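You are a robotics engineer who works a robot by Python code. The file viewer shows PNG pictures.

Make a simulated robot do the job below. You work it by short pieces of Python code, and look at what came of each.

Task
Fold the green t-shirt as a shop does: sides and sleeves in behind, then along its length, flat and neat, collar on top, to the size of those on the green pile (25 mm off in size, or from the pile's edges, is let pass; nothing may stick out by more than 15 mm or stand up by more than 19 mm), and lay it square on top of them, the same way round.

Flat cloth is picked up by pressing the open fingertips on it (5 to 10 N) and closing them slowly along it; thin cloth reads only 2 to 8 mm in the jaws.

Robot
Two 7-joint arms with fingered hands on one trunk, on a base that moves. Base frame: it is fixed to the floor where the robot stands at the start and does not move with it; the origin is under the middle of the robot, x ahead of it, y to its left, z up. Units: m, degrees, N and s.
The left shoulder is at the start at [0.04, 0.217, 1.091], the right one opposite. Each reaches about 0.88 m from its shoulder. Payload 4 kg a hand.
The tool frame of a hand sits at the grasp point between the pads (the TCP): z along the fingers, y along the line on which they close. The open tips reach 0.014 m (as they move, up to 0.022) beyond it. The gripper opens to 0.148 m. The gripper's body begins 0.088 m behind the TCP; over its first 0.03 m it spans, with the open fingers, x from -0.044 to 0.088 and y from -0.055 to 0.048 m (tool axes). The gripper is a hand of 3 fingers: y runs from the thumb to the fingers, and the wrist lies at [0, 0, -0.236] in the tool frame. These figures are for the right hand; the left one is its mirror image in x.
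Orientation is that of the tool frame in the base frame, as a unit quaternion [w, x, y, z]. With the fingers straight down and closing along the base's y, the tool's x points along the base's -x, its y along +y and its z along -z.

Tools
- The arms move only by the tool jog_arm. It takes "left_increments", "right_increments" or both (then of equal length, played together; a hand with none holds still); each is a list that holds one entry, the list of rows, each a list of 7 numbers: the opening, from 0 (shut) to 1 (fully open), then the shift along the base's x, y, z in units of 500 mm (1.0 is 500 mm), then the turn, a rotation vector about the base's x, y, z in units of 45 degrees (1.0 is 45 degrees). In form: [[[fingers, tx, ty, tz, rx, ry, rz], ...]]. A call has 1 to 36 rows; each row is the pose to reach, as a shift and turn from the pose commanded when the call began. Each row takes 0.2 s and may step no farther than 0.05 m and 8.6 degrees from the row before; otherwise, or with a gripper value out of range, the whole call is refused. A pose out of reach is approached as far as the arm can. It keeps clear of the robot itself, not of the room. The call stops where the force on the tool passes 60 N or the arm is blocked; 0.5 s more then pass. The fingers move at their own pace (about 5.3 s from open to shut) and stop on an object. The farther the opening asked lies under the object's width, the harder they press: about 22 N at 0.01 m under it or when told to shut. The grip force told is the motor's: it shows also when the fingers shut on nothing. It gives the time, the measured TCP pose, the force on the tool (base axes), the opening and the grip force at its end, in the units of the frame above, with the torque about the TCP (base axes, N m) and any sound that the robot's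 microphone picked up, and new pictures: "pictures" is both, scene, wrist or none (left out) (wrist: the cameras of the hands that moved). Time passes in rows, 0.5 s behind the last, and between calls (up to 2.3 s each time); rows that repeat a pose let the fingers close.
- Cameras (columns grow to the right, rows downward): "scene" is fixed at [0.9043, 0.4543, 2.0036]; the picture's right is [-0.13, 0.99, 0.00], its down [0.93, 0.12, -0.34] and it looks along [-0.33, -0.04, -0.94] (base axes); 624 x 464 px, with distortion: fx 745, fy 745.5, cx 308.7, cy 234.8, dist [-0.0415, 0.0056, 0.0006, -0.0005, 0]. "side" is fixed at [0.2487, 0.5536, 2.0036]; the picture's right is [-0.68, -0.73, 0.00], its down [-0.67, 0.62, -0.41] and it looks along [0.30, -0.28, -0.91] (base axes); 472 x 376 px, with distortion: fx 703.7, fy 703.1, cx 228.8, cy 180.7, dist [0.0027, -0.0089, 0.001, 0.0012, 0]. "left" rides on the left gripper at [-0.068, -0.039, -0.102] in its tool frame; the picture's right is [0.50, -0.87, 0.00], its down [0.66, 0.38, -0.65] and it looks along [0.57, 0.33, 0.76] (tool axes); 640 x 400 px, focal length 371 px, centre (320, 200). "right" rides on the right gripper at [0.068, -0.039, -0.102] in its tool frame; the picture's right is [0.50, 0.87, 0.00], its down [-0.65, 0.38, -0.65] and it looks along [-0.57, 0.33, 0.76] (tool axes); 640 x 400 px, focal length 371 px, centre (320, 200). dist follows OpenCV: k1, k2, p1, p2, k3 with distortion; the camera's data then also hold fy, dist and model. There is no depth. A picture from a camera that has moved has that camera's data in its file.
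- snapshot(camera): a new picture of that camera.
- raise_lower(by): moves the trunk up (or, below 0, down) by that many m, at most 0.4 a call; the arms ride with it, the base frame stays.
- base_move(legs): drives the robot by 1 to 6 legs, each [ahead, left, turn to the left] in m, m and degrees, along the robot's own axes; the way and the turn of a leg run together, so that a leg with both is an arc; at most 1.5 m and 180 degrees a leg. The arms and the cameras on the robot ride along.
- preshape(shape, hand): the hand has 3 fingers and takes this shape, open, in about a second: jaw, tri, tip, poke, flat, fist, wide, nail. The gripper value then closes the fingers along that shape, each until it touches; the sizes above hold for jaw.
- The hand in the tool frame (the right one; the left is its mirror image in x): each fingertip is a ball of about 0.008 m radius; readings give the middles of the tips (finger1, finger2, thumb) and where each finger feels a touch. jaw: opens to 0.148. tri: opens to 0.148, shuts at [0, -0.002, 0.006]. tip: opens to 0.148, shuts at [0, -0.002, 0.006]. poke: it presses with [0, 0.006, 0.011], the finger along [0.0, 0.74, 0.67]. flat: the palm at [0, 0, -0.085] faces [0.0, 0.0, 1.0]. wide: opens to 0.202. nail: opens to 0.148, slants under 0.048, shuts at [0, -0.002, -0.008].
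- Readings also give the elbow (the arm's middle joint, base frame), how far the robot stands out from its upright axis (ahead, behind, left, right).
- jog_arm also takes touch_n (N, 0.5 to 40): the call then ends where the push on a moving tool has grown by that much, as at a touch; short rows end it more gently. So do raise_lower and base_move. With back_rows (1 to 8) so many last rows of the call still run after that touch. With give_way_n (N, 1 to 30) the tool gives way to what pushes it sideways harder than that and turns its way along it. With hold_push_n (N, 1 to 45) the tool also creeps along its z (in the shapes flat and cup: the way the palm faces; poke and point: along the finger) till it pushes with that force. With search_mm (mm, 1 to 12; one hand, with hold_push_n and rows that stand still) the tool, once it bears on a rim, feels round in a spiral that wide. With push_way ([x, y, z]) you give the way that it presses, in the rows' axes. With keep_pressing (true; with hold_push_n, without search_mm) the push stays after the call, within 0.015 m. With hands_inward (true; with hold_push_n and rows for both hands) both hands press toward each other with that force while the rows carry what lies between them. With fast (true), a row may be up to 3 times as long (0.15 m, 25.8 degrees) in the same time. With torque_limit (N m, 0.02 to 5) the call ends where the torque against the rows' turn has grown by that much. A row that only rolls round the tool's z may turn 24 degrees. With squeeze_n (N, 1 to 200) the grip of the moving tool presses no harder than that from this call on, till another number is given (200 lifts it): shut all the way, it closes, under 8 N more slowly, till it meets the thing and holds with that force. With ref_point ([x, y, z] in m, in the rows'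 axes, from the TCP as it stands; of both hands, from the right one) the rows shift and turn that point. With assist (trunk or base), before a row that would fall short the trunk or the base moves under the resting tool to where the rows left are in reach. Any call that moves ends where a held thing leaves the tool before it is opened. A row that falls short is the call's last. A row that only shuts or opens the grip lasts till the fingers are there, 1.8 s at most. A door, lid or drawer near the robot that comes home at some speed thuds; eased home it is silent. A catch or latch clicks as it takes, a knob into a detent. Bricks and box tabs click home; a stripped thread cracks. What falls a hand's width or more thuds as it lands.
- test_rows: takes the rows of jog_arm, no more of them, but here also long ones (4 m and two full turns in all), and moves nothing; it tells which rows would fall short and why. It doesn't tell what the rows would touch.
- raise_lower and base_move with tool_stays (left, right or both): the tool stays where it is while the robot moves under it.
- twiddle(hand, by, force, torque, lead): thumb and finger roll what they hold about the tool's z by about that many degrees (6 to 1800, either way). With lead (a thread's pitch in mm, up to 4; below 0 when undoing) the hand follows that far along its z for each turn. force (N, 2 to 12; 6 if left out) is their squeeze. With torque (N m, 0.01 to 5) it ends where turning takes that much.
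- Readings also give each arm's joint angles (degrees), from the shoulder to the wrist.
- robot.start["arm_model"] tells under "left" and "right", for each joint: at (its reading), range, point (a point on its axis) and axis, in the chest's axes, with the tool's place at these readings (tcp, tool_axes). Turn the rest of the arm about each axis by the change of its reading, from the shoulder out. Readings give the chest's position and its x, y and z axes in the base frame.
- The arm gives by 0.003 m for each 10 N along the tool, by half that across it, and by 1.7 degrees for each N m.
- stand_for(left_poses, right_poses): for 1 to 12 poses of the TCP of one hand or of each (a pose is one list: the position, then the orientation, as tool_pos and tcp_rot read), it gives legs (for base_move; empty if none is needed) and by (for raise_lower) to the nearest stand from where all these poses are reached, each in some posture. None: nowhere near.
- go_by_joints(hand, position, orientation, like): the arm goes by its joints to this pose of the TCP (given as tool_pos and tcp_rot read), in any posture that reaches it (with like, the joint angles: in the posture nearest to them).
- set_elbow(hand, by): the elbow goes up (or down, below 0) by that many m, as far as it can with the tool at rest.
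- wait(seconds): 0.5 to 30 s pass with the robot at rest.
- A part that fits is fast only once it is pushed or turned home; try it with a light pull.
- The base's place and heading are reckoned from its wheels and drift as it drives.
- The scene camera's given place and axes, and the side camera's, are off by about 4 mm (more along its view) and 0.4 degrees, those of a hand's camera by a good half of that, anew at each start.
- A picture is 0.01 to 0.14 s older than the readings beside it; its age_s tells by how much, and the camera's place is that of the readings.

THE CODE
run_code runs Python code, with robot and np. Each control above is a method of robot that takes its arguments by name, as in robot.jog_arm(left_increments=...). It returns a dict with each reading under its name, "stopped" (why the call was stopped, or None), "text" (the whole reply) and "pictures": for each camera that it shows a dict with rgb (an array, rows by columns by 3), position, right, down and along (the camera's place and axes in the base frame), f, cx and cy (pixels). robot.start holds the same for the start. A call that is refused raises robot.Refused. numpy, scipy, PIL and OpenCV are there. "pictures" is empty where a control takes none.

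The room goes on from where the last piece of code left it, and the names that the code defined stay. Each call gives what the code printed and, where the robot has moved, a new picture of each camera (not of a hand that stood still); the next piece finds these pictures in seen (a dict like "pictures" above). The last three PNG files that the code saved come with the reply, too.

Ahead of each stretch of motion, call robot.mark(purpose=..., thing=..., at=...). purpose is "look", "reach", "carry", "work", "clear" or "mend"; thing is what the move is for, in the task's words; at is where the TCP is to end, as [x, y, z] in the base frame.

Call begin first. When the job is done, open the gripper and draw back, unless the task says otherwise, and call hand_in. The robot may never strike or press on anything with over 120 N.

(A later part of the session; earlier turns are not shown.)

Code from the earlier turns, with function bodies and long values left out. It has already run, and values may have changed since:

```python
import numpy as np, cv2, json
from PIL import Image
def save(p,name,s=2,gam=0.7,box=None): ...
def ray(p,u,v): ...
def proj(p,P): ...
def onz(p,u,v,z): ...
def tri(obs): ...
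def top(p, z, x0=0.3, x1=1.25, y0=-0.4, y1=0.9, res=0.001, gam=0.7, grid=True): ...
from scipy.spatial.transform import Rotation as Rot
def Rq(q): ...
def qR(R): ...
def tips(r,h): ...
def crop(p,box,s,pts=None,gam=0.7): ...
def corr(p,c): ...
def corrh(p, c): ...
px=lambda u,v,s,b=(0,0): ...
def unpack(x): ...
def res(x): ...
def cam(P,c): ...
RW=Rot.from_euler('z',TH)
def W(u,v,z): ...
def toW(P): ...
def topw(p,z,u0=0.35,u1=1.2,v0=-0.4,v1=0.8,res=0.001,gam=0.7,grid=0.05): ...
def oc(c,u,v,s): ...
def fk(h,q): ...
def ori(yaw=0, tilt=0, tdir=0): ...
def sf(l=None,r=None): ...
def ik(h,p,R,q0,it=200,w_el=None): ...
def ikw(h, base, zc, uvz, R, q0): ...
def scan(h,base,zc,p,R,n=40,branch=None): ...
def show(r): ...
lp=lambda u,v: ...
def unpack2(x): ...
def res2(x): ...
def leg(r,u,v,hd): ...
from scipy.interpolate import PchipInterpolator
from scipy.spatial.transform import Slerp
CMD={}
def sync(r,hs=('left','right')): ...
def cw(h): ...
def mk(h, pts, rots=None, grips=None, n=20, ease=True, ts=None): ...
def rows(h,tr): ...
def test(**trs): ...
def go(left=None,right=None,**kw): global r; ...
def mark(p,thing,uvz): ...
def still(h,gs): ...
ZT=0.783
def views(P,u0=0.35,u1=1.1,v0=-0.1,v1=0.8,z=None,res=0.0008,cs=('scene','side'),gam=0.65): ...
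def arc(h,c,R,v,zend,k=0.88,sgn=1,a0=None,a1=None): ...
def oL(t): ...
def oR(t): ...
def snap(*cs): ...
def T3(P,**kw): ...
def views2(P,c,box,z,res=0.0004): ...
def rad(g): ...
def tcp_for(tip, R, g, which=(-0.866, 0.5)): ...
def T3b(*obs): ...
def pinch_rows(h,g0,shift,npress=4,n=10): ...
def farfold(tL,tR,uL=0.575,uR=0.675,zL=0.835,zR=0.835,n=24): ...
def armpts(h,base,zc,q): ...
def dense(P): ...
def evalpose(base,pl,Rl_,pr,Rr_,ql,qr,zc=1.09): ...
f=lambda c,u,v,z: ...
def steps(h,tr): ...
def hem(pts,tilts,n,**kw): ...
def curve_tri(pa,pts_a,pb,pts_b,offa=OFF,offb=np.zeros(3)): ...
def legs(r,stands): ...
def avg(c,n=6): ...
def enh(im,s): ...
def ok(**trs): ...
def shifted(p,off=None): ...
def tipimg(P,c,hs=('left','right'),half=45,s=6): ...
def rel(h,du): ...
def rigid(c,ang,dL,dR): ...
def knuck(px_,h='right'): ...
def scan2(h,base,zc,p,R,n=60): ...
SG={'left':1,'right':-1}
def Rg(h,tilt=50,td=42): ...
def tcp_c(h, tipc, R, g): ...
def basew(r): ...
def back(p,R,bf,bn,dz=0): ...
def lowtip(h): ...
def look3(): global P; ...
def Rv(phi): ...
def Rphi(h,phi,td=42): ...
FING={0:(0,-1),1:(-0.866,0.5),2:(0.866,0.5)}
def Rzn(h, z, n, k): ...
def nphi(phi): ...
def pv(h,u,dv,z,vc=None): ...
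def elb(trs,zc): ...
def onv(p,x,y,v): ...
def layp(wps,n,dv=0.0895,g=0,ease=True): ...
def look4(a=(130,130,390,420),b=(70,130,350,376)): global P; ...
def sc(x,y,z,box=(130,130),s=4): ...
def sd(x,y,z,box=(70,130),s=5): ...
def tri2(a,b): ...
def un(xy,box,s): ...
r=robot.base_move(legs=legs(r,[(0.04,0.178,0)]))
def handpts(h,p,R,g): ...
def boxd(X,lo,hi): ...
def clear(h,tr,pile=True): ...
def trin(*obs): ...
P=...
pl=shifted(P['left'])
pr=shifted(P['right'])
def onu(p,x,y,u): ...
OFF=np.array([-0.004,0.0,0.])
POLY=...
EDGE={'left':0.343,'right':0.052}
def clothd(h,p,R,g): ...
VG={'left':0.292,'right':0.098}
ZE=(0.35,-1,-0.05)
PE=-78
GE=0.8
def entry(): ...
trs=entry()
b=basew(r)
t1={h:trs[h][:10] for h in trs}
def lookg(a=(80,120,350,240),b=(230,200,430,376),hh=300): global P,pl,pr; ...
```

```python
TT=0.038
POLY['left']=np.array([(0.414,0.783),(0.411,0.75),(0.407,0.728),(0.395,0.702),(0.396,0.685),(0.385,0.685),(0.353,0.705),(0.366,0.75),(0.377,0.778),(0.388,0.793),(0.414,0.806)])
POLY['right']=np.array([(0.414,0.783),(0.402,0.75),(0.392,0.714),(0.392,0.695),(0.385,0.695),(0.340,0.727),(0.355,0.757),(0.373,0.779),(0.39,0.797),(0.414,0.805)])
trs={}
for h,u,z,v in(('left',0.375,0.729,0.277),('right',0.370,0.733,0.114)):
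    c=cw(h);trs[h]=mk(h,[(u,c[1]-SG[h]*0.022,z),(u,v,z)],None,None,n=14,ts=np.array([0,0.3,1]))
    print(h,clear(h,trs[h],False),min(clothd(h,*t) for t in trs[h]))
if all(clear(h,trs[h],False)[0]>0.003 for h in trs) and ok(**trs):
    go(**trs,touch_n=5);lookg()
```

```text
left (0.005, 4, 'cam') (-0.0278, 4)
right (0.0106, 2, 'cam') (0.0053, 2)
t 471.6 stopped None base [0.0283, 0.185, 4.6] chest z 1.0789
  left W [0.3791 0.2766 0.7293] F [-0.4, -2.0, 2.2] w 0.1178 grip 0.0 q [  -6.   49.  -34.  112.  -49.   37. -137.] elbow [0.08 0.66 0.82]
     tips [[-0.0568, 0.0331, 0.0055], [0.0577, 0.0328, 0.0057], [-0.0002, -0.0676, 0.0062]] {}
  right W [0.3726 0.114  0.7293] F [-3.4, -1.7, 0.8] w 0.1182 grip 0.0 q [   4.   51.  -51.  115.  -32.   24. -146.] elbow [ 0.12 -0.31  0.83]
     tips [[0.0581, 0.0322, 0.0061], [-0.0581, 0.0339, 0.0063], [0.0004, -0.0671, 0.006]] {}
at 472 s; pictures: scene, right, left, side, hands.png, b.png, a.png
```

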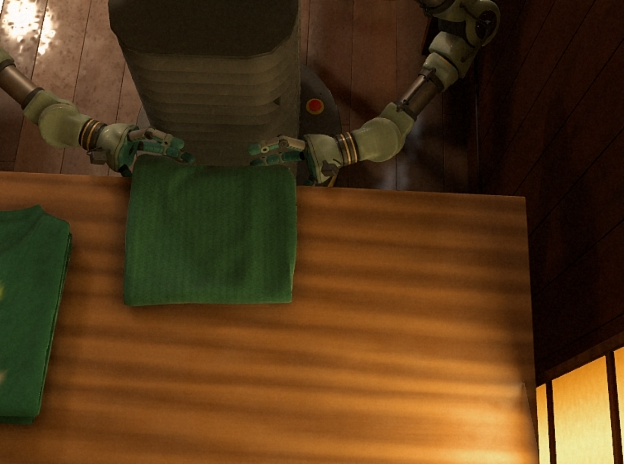

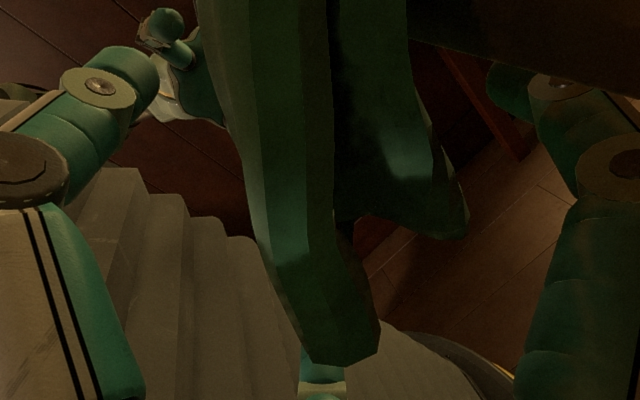

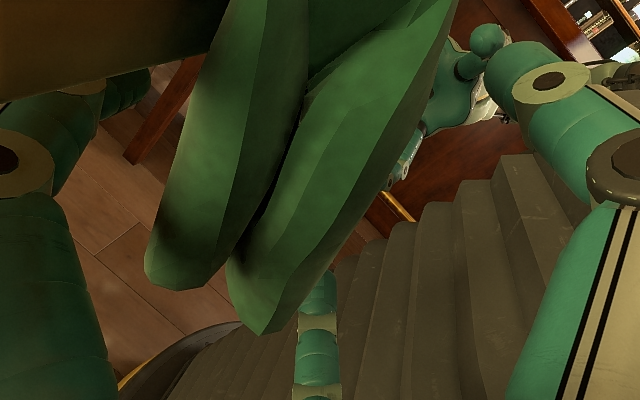

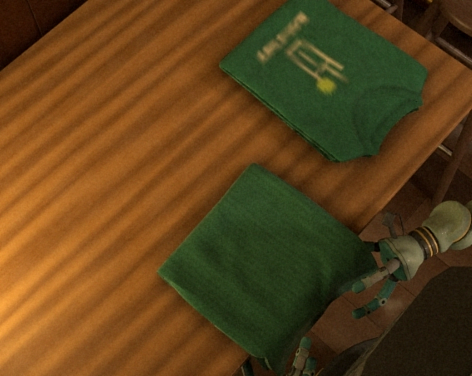

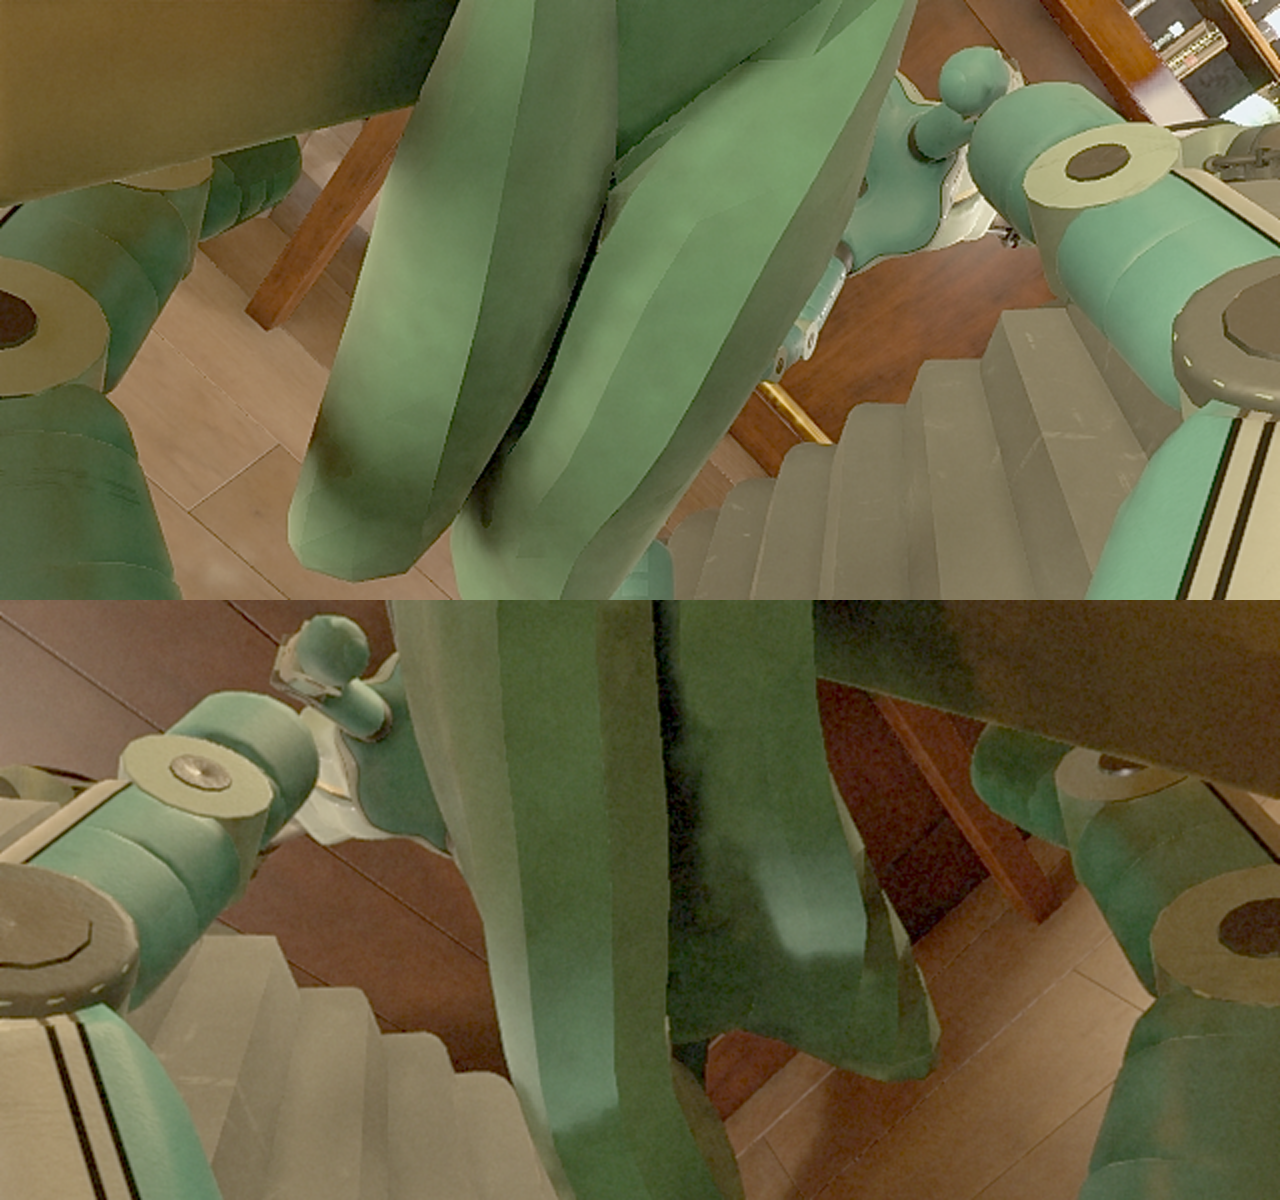

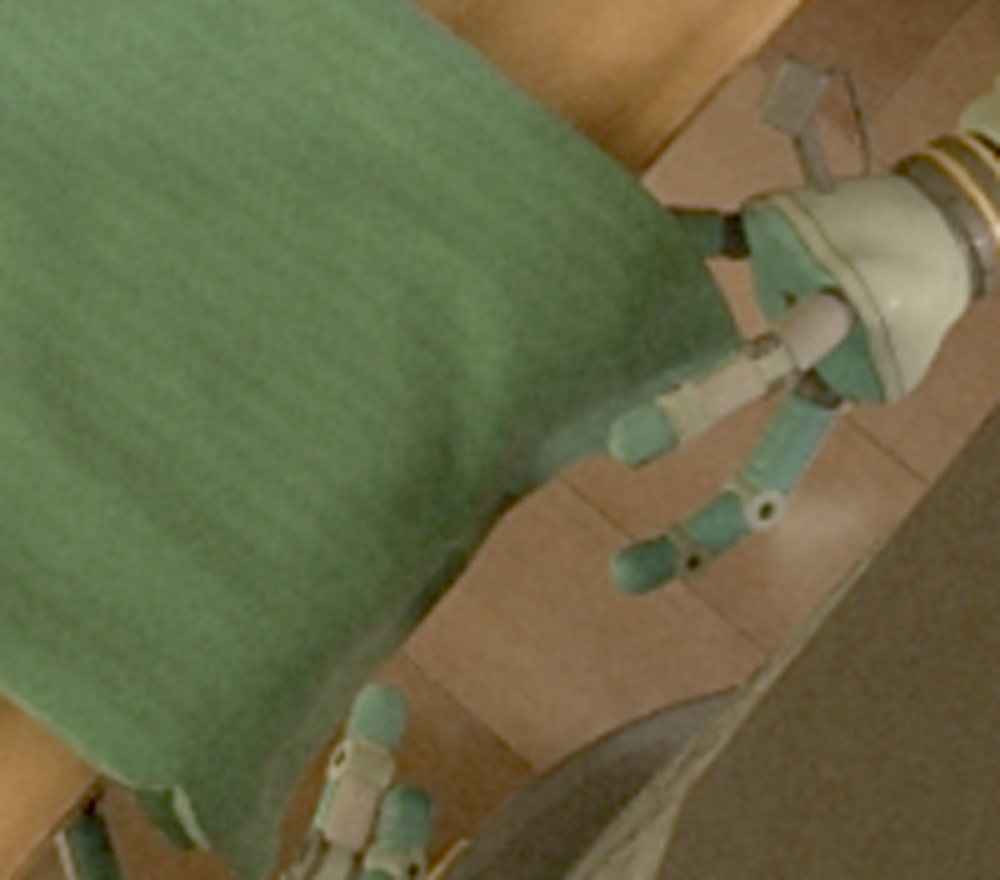

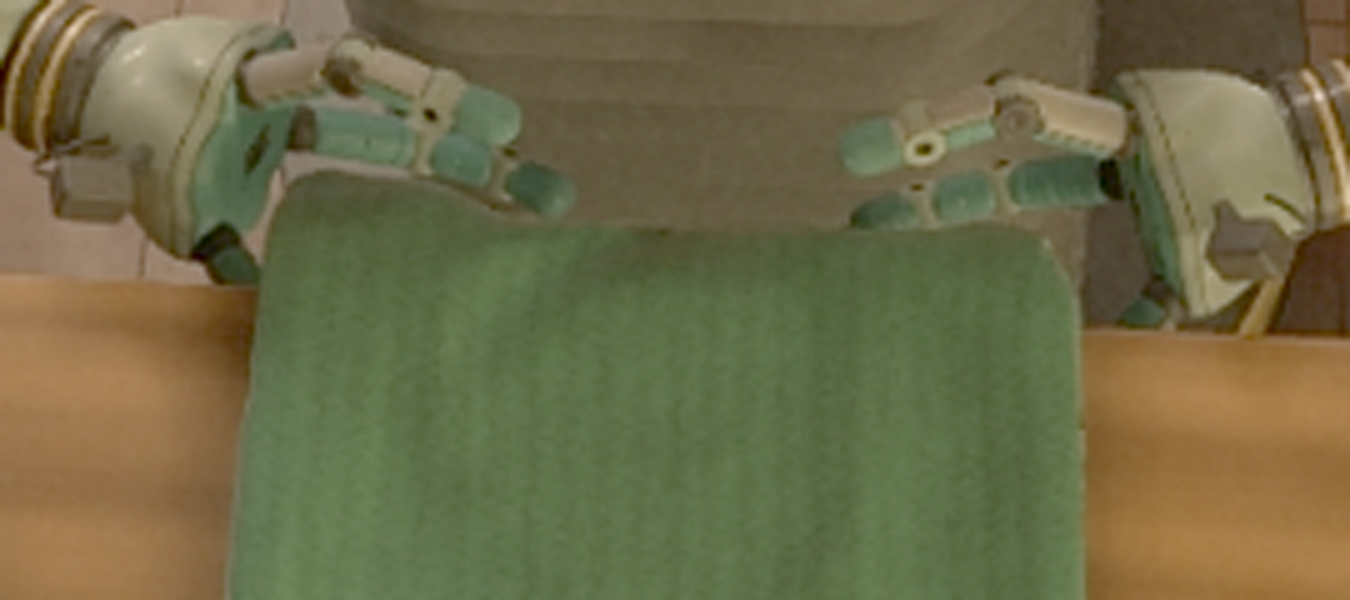

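```python
sync(r)
def single(h,R,g):
    f=np.array([*FING[1],0.])*([1,1,1] if h=='left' else [-1,1,1])
    return (RW.inv()*R).apply(f*(0.008+0.074*g)+[0,0,0.006])
def closing(h,tipway,Rend,g0=0.8,g1=0.12,n=20,ss=(0,0.35,0.65,1),tail=5):
    R0=CMD[h][1];t0=cw(h)+single(h,R0,g0);f=PchipInterpolator(ss,np.vstack([t0]+list(tipway)));sl=Slerp([0,1],Rot.concatenate([R0,Rend]));tr=[]
    for s in np.arange(1,n+1)/n:
        g=g0+(g1-g0)*s;R=sl(s);tr.append((f(s)-single(h,R,g),R,g))
    for g in np.linspace(g1,0,tail)[1:]: tr.append((tr[-1][0],Rend,g))
    tr+= [tr[-1]]*2
    return tr
ZC=(0.25,-1,-0.3)
trs={'left':closing('left',[(0.411,0.292,0.718),(0.389,0.291,0.722),(0.369,0.290,0.735)],Rzn('left',ZC,nphi(-52),1)),
     'right':closing('right',[(0.405,0.099,0.724),(0.389,0.10,0.731),(0.374,0.10,0.742)],Rzn('right',ZC,nphi(-52),1))}
for h in trs:
    print(h,clear(h,trs[h],False))
    for i in range(1,20,3):
        X=handpts(h,*trs[h][i])[0];print('  ',i,round(trs[h][i][2],2),trs[h][i][0].round(3),X[[8,17,26]][:,[0,2]].round(3).tolist())
print(ok(**trs))
```

```text
left (0.0053, 0, 'cam')
   1 0.73 [0.372 0.278 0.731] [[0.359, 0.791], [0.431, 0.716], [0.332, 0.687]]
   4 0.63 [0.368 0.28  0.734] [[0.361, 0.786], [0.419, 0.717], [0.33, 0.697]]
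   7 0.53 [0.364 0.282 0.736] [[0.361, 0.781], [0.407, 0.719], [0.33, 0.706]]
   10 0.43 [0.361 0.284 0.737] [[0.361, 0.775], [0.396, 0.72], [0.33, 0.714]]
   13 0.32 [0.358 0.285 0.739] [[0.36, 0.769], [0.386, 0.723], [0.333, 0.721]]
   16 0.22 [0.356 0.288 0.742] [[0.36, 0.764], [0.377, 0.728], [0.336, 0.729]]
   19 0.12 [0.355 0.29  0.746] [[0.359, 0.76], [0.369, 0.735], [0.341, 0.738]]
right (0.0116, 0, 'cam')
   1 0.73 [0.365 0.113 0.733] [[0.353, 0.793], [0.325, 0.689], [0.424, 0.718]]
   4 0.63 [0.361 0.111 0.739] [[0.354, 0.791], [0.323, 0.701], [0.412, 0.721]]
   7 0.53 [0.359 0.109 0.743] [[0.356, 0.788], [0.325, 0.713], [0.402, 0.725]]
   10 0.43 [0.359 0.108 0.746] [[0.359, 0.783], [0.328, 0.722], [0.394, 0.729]]
   13 0.32 [0.359 0.105 0.748] [[0.361, 0.778], [0.333, 0.73], [0.387, 0.732]]
   16 0.22 [0.359 0.103 0.751] [[0.363, 0.773], [0.339, 0.738], [0.38, 0.737]]
   19 0.12 [0.36  0.1   0.753] [[0.364, 0.767], [0.346, 0.745], [0.374, 0.742]]
True
at 472 s; pictures: scene, side
```

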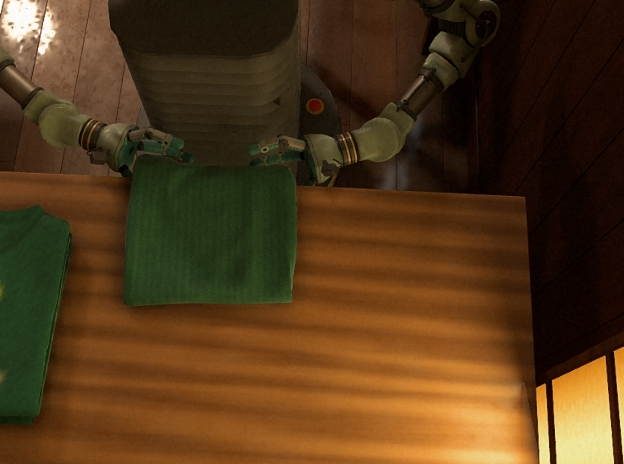

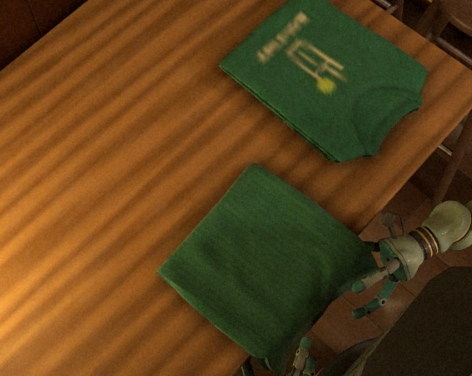

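```python
if ok(**trs): go(**trs)
lookg(hh=360)
```

```text
t 477.5 stopped None base [0.0283, 0.185, 4.6] chest z 1.0789
  left W [0.3587 0.2895 0.746 ] F [-0.3, -2.5, 2.1] w 0.0199 grip 22.2 q [ 12.  65. -56. 124. -54.  22. -93.] elbow [0.14 0.71 0.91]
     tips [[-0.0093, 0.0039, 0.0014], [0.009, 0.0043, 0.0022], [-0.0002, -0.0118, 0.0037]] {}
  right W [0.3641 0.1007 0.7531] F [-2.4, 0.1, 0.5] w 0.0183 grip 22.2 q [  36.   64.  -85.  127.  -26.    7. -110.] elbow [ 0.2  -0.35  0.93]
     tips [[0.0107, 0.005, 0.0025], [-0.0064, 0.0004, 0.0008], [0.0008, -0.0115, 0.0031]] {}
at 479 s; pictures: scene, right, left, side, hands.png, b.png, a.png
```

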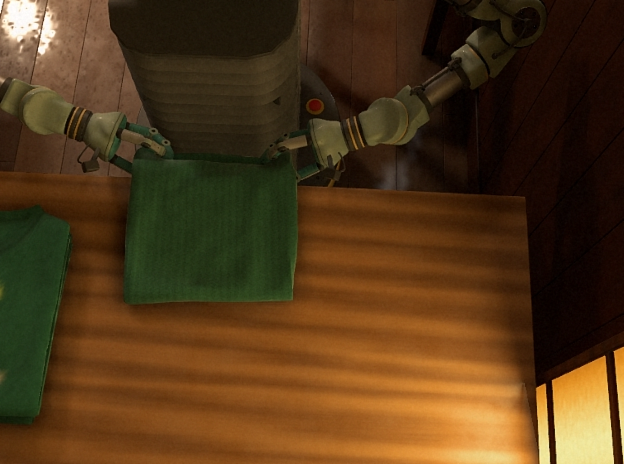

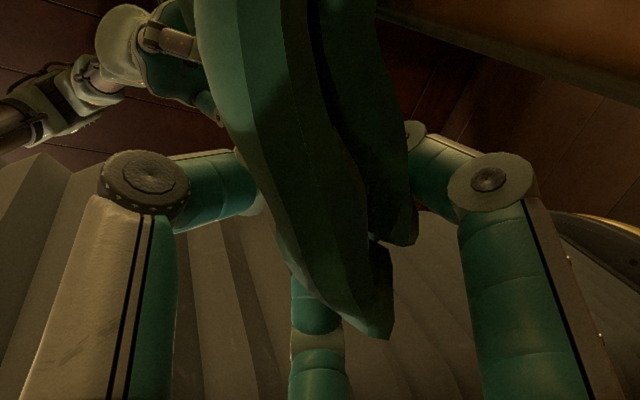

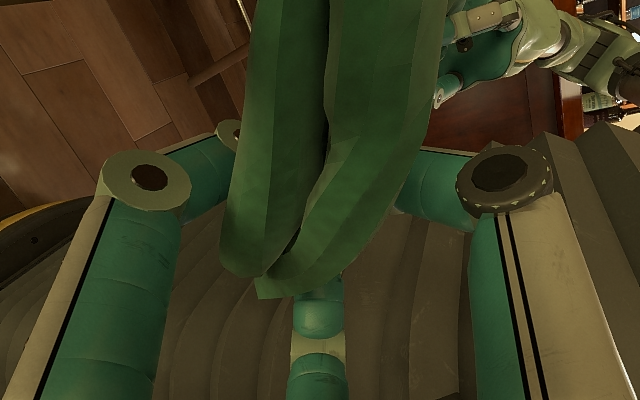

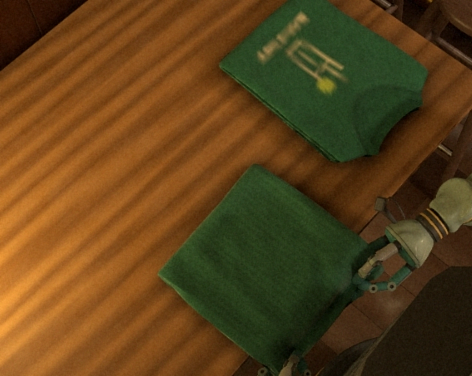

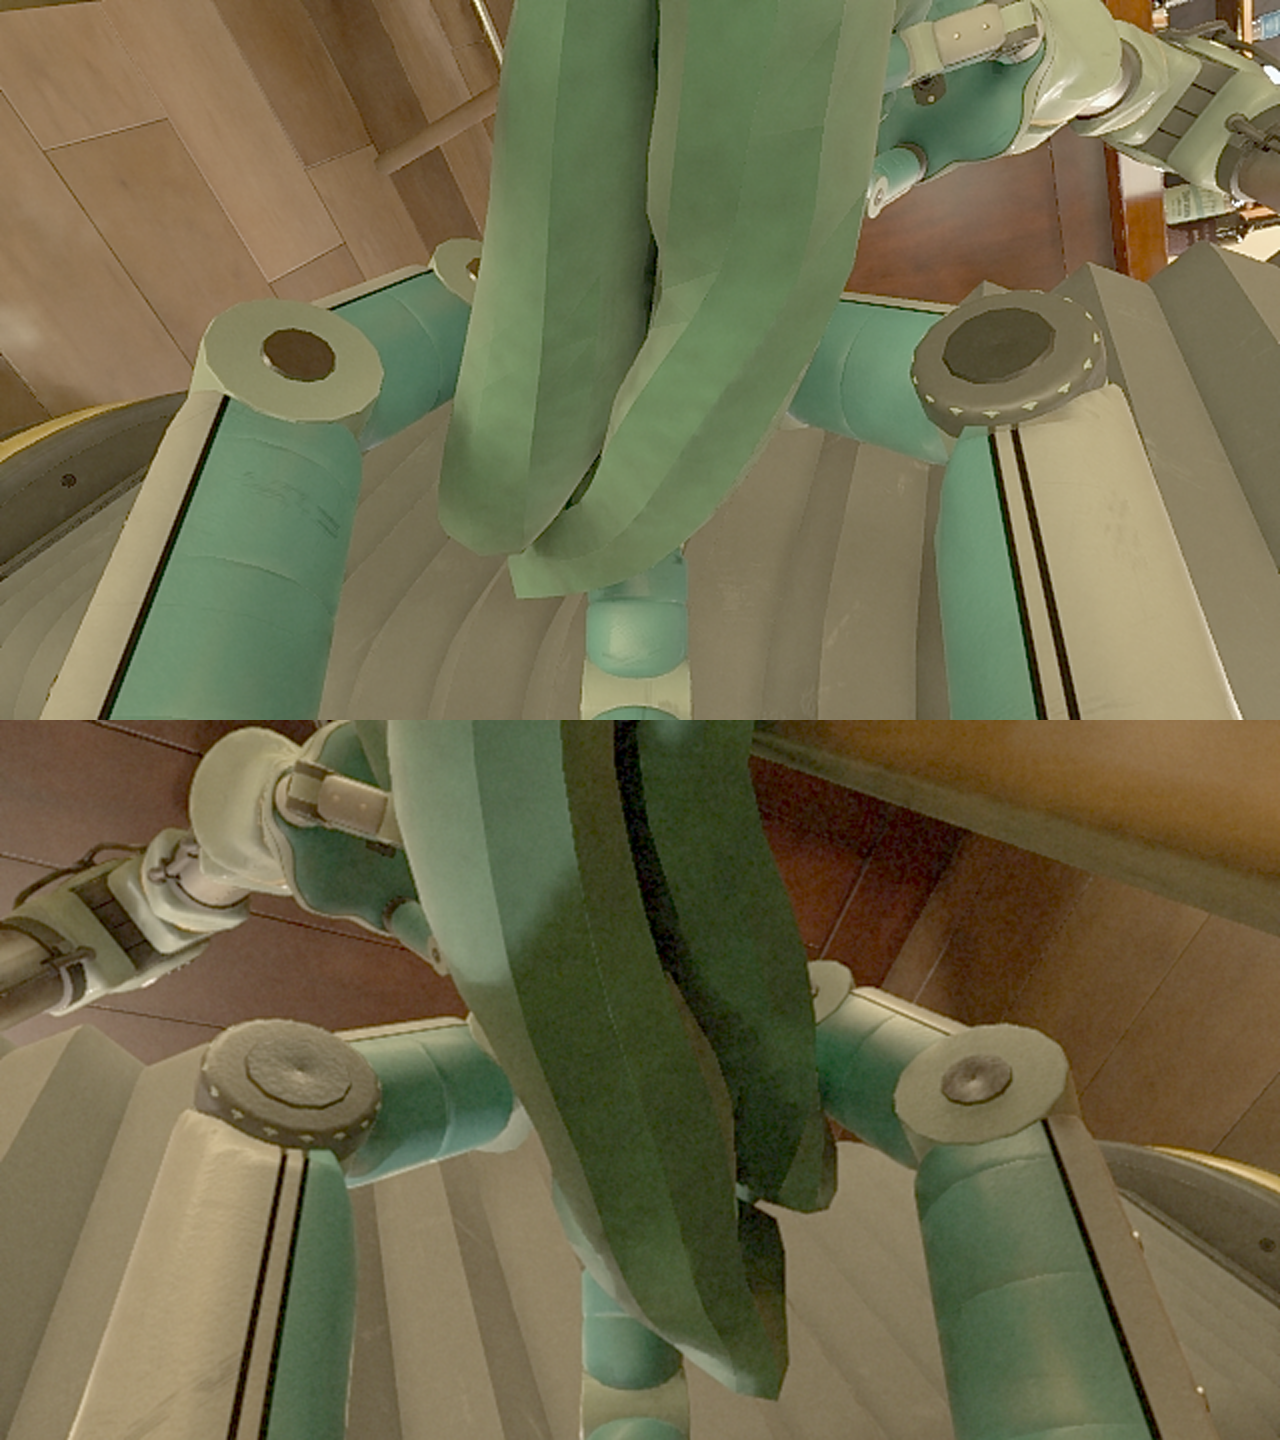

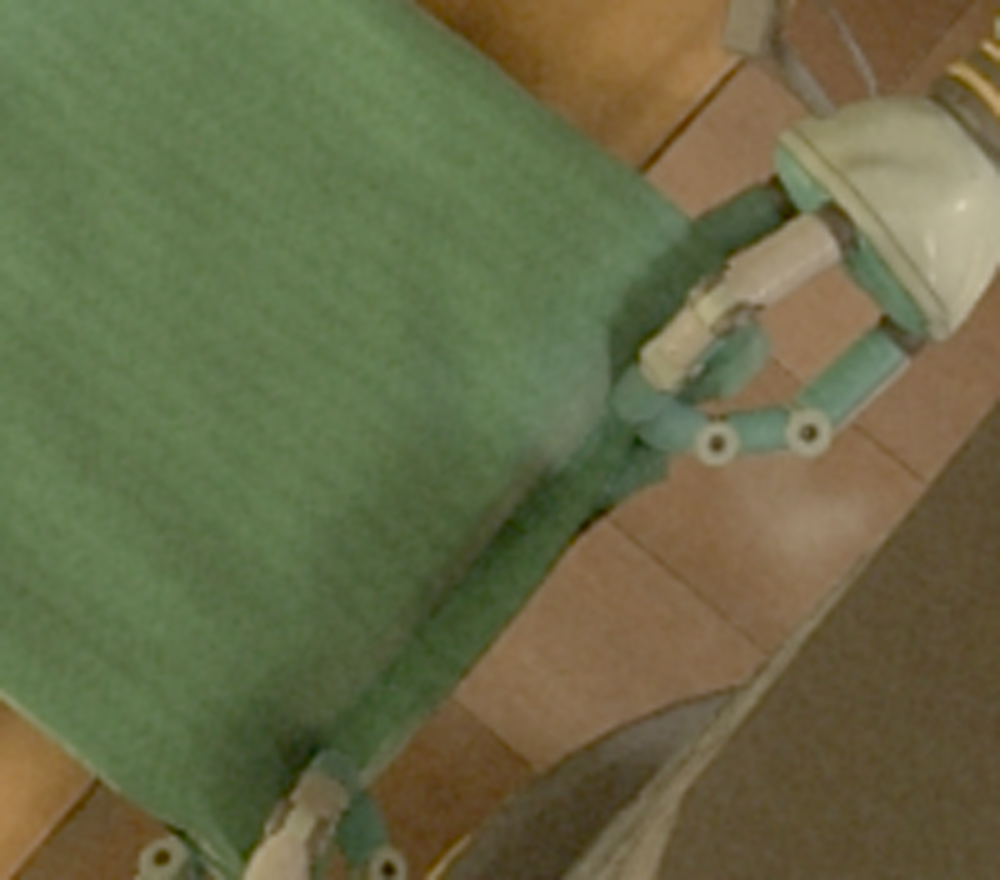

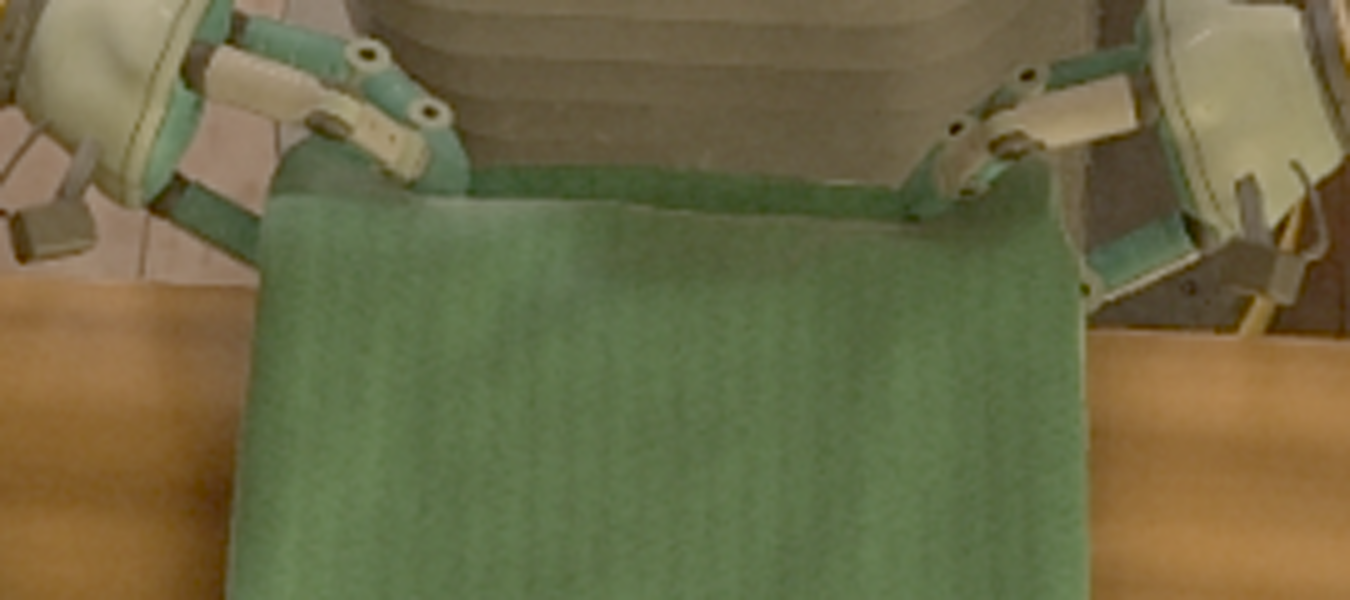

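```python
VC=0.195
def flipp(wps,n,g=0,ease=True,ts=None,k=1):
    # wps: (u,z,phi,zx,zz,dv[,vc])
    trs={}
    for h in('left','right'):
        pts=[pv(h,w[0],w[5],w[1],w[6] if len(w)>6 else None) for w in wps]
        rots=[Rzn(h,(w[3],-1,w[4]),nphi(w[2]),k) for w in wps]
        trs[h]=mk(h,pts,rots,[g]*len(wps),n=n,ease=ease,ts=ts)
    return trs
def simq(trs,zc=None,base=None):
    b=basew(r) if base is None else base
    for h in trs:
        q=np.array(r[h+'_joint angles']);Q=[];E=[];em=0
        for t in trs[h]: q,e,el=ikw(h,b,zc or r['chest position'][2],t[0],t[1],q);Q.append(q);E.append(el);em=max(em,e)
        Q=np.array(Q);print(h,'min',Q.min(0).round(),'max',Q.max(0).round(),'end',q.round(),'err',round(em,4),'elbow v',np.round([np.min(E,0)[1],np.max(E,0)[1]],3))
trs=flipp([(0.342,0.80,-18,0.15,-0.22,0.0955),(0.348,0.885,18,0.0,-0.15,0.096),(0.385,0.985,52,-0.12,-0.1,0.096),(0.42,1.06,76,-0.15,-0.08,0.096),(0.43,1.085,88,-0.15,-0.06,0.096)],32,ts=np.array([0,0.2,0.44,0.7,0.9,1]))
simq(trs);print([clear(h,trs[h]) for h in trs],ok(**trs))
```

```text
left min [ 13.  65. -74. 115. -54.  21. -91.] max [ 81.  73. -57. 130. -27.  58.  57.] end [ 81.  65. -74. 115. -27.  58.  57.] err 0.0002 elbow v [0.715 0.738]
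right min [  37.   56. -130.  117.  -25.    8. -109.] max [122.  68. -85. 132.   9.  55.  22.] end [ 122.   56. -130.  117.    9.   55.   22.] err 0.0002 elbow v [-0.365 -0.327]
[(0.0054, 4, 'cam'), (0.0065, 7, 'cam')] True
at 479 s; pictures: scene, side
```

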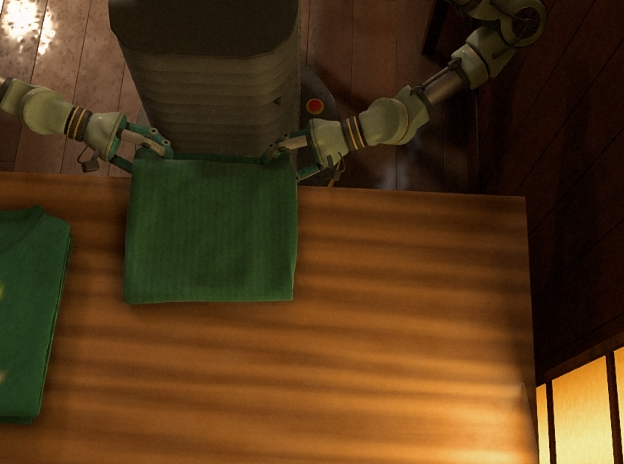

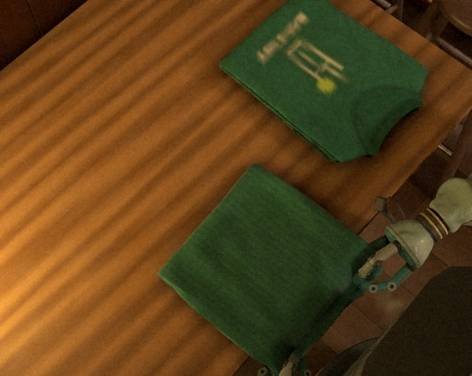

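```python
mark('carry','green t-shirt: turn the folded packet front up',(0.725,0.195,0.82))
if ok(**trs): go(**trs)
lookg(a=(60,20,360,260),b=(200,180,472,376),hh=400)
```

```text
t 486.0 stopped None base [0.0283, 0.185, 4.6] chest z 1.0791
  left W [0.434  0.2914 1.0849] F [-0.7, -4.2, 0.0] w 0.0187 grip 21.1 q [ 80.  65. -73. 115. -28.  59.  57.] elbow [0.26 0.71 1.06]
     tips [[-0.0098, 0.0027, 0.0034], [0.0072, 0.0036, 0.002], [-0.0002, -0.0118, 0.0037]] {}
  right W [0.4349 0.0997 1.0851] F [-1.0, 0.0, -0.8] w 0.0179 grip 22.2 q [ 119.   58. -124.  118.    6.   52.   26.] elbow [ 0.28 -0.34  1.17]
     tips [[0.012, 0.0026, 0.0039], [-0.0078, 0.0002, 0.0009], [0.0008, -0.0115, 0.0031]] {}
at 487 s; pictures: scene, right, left, side, hands.png, b.png, a.png
```

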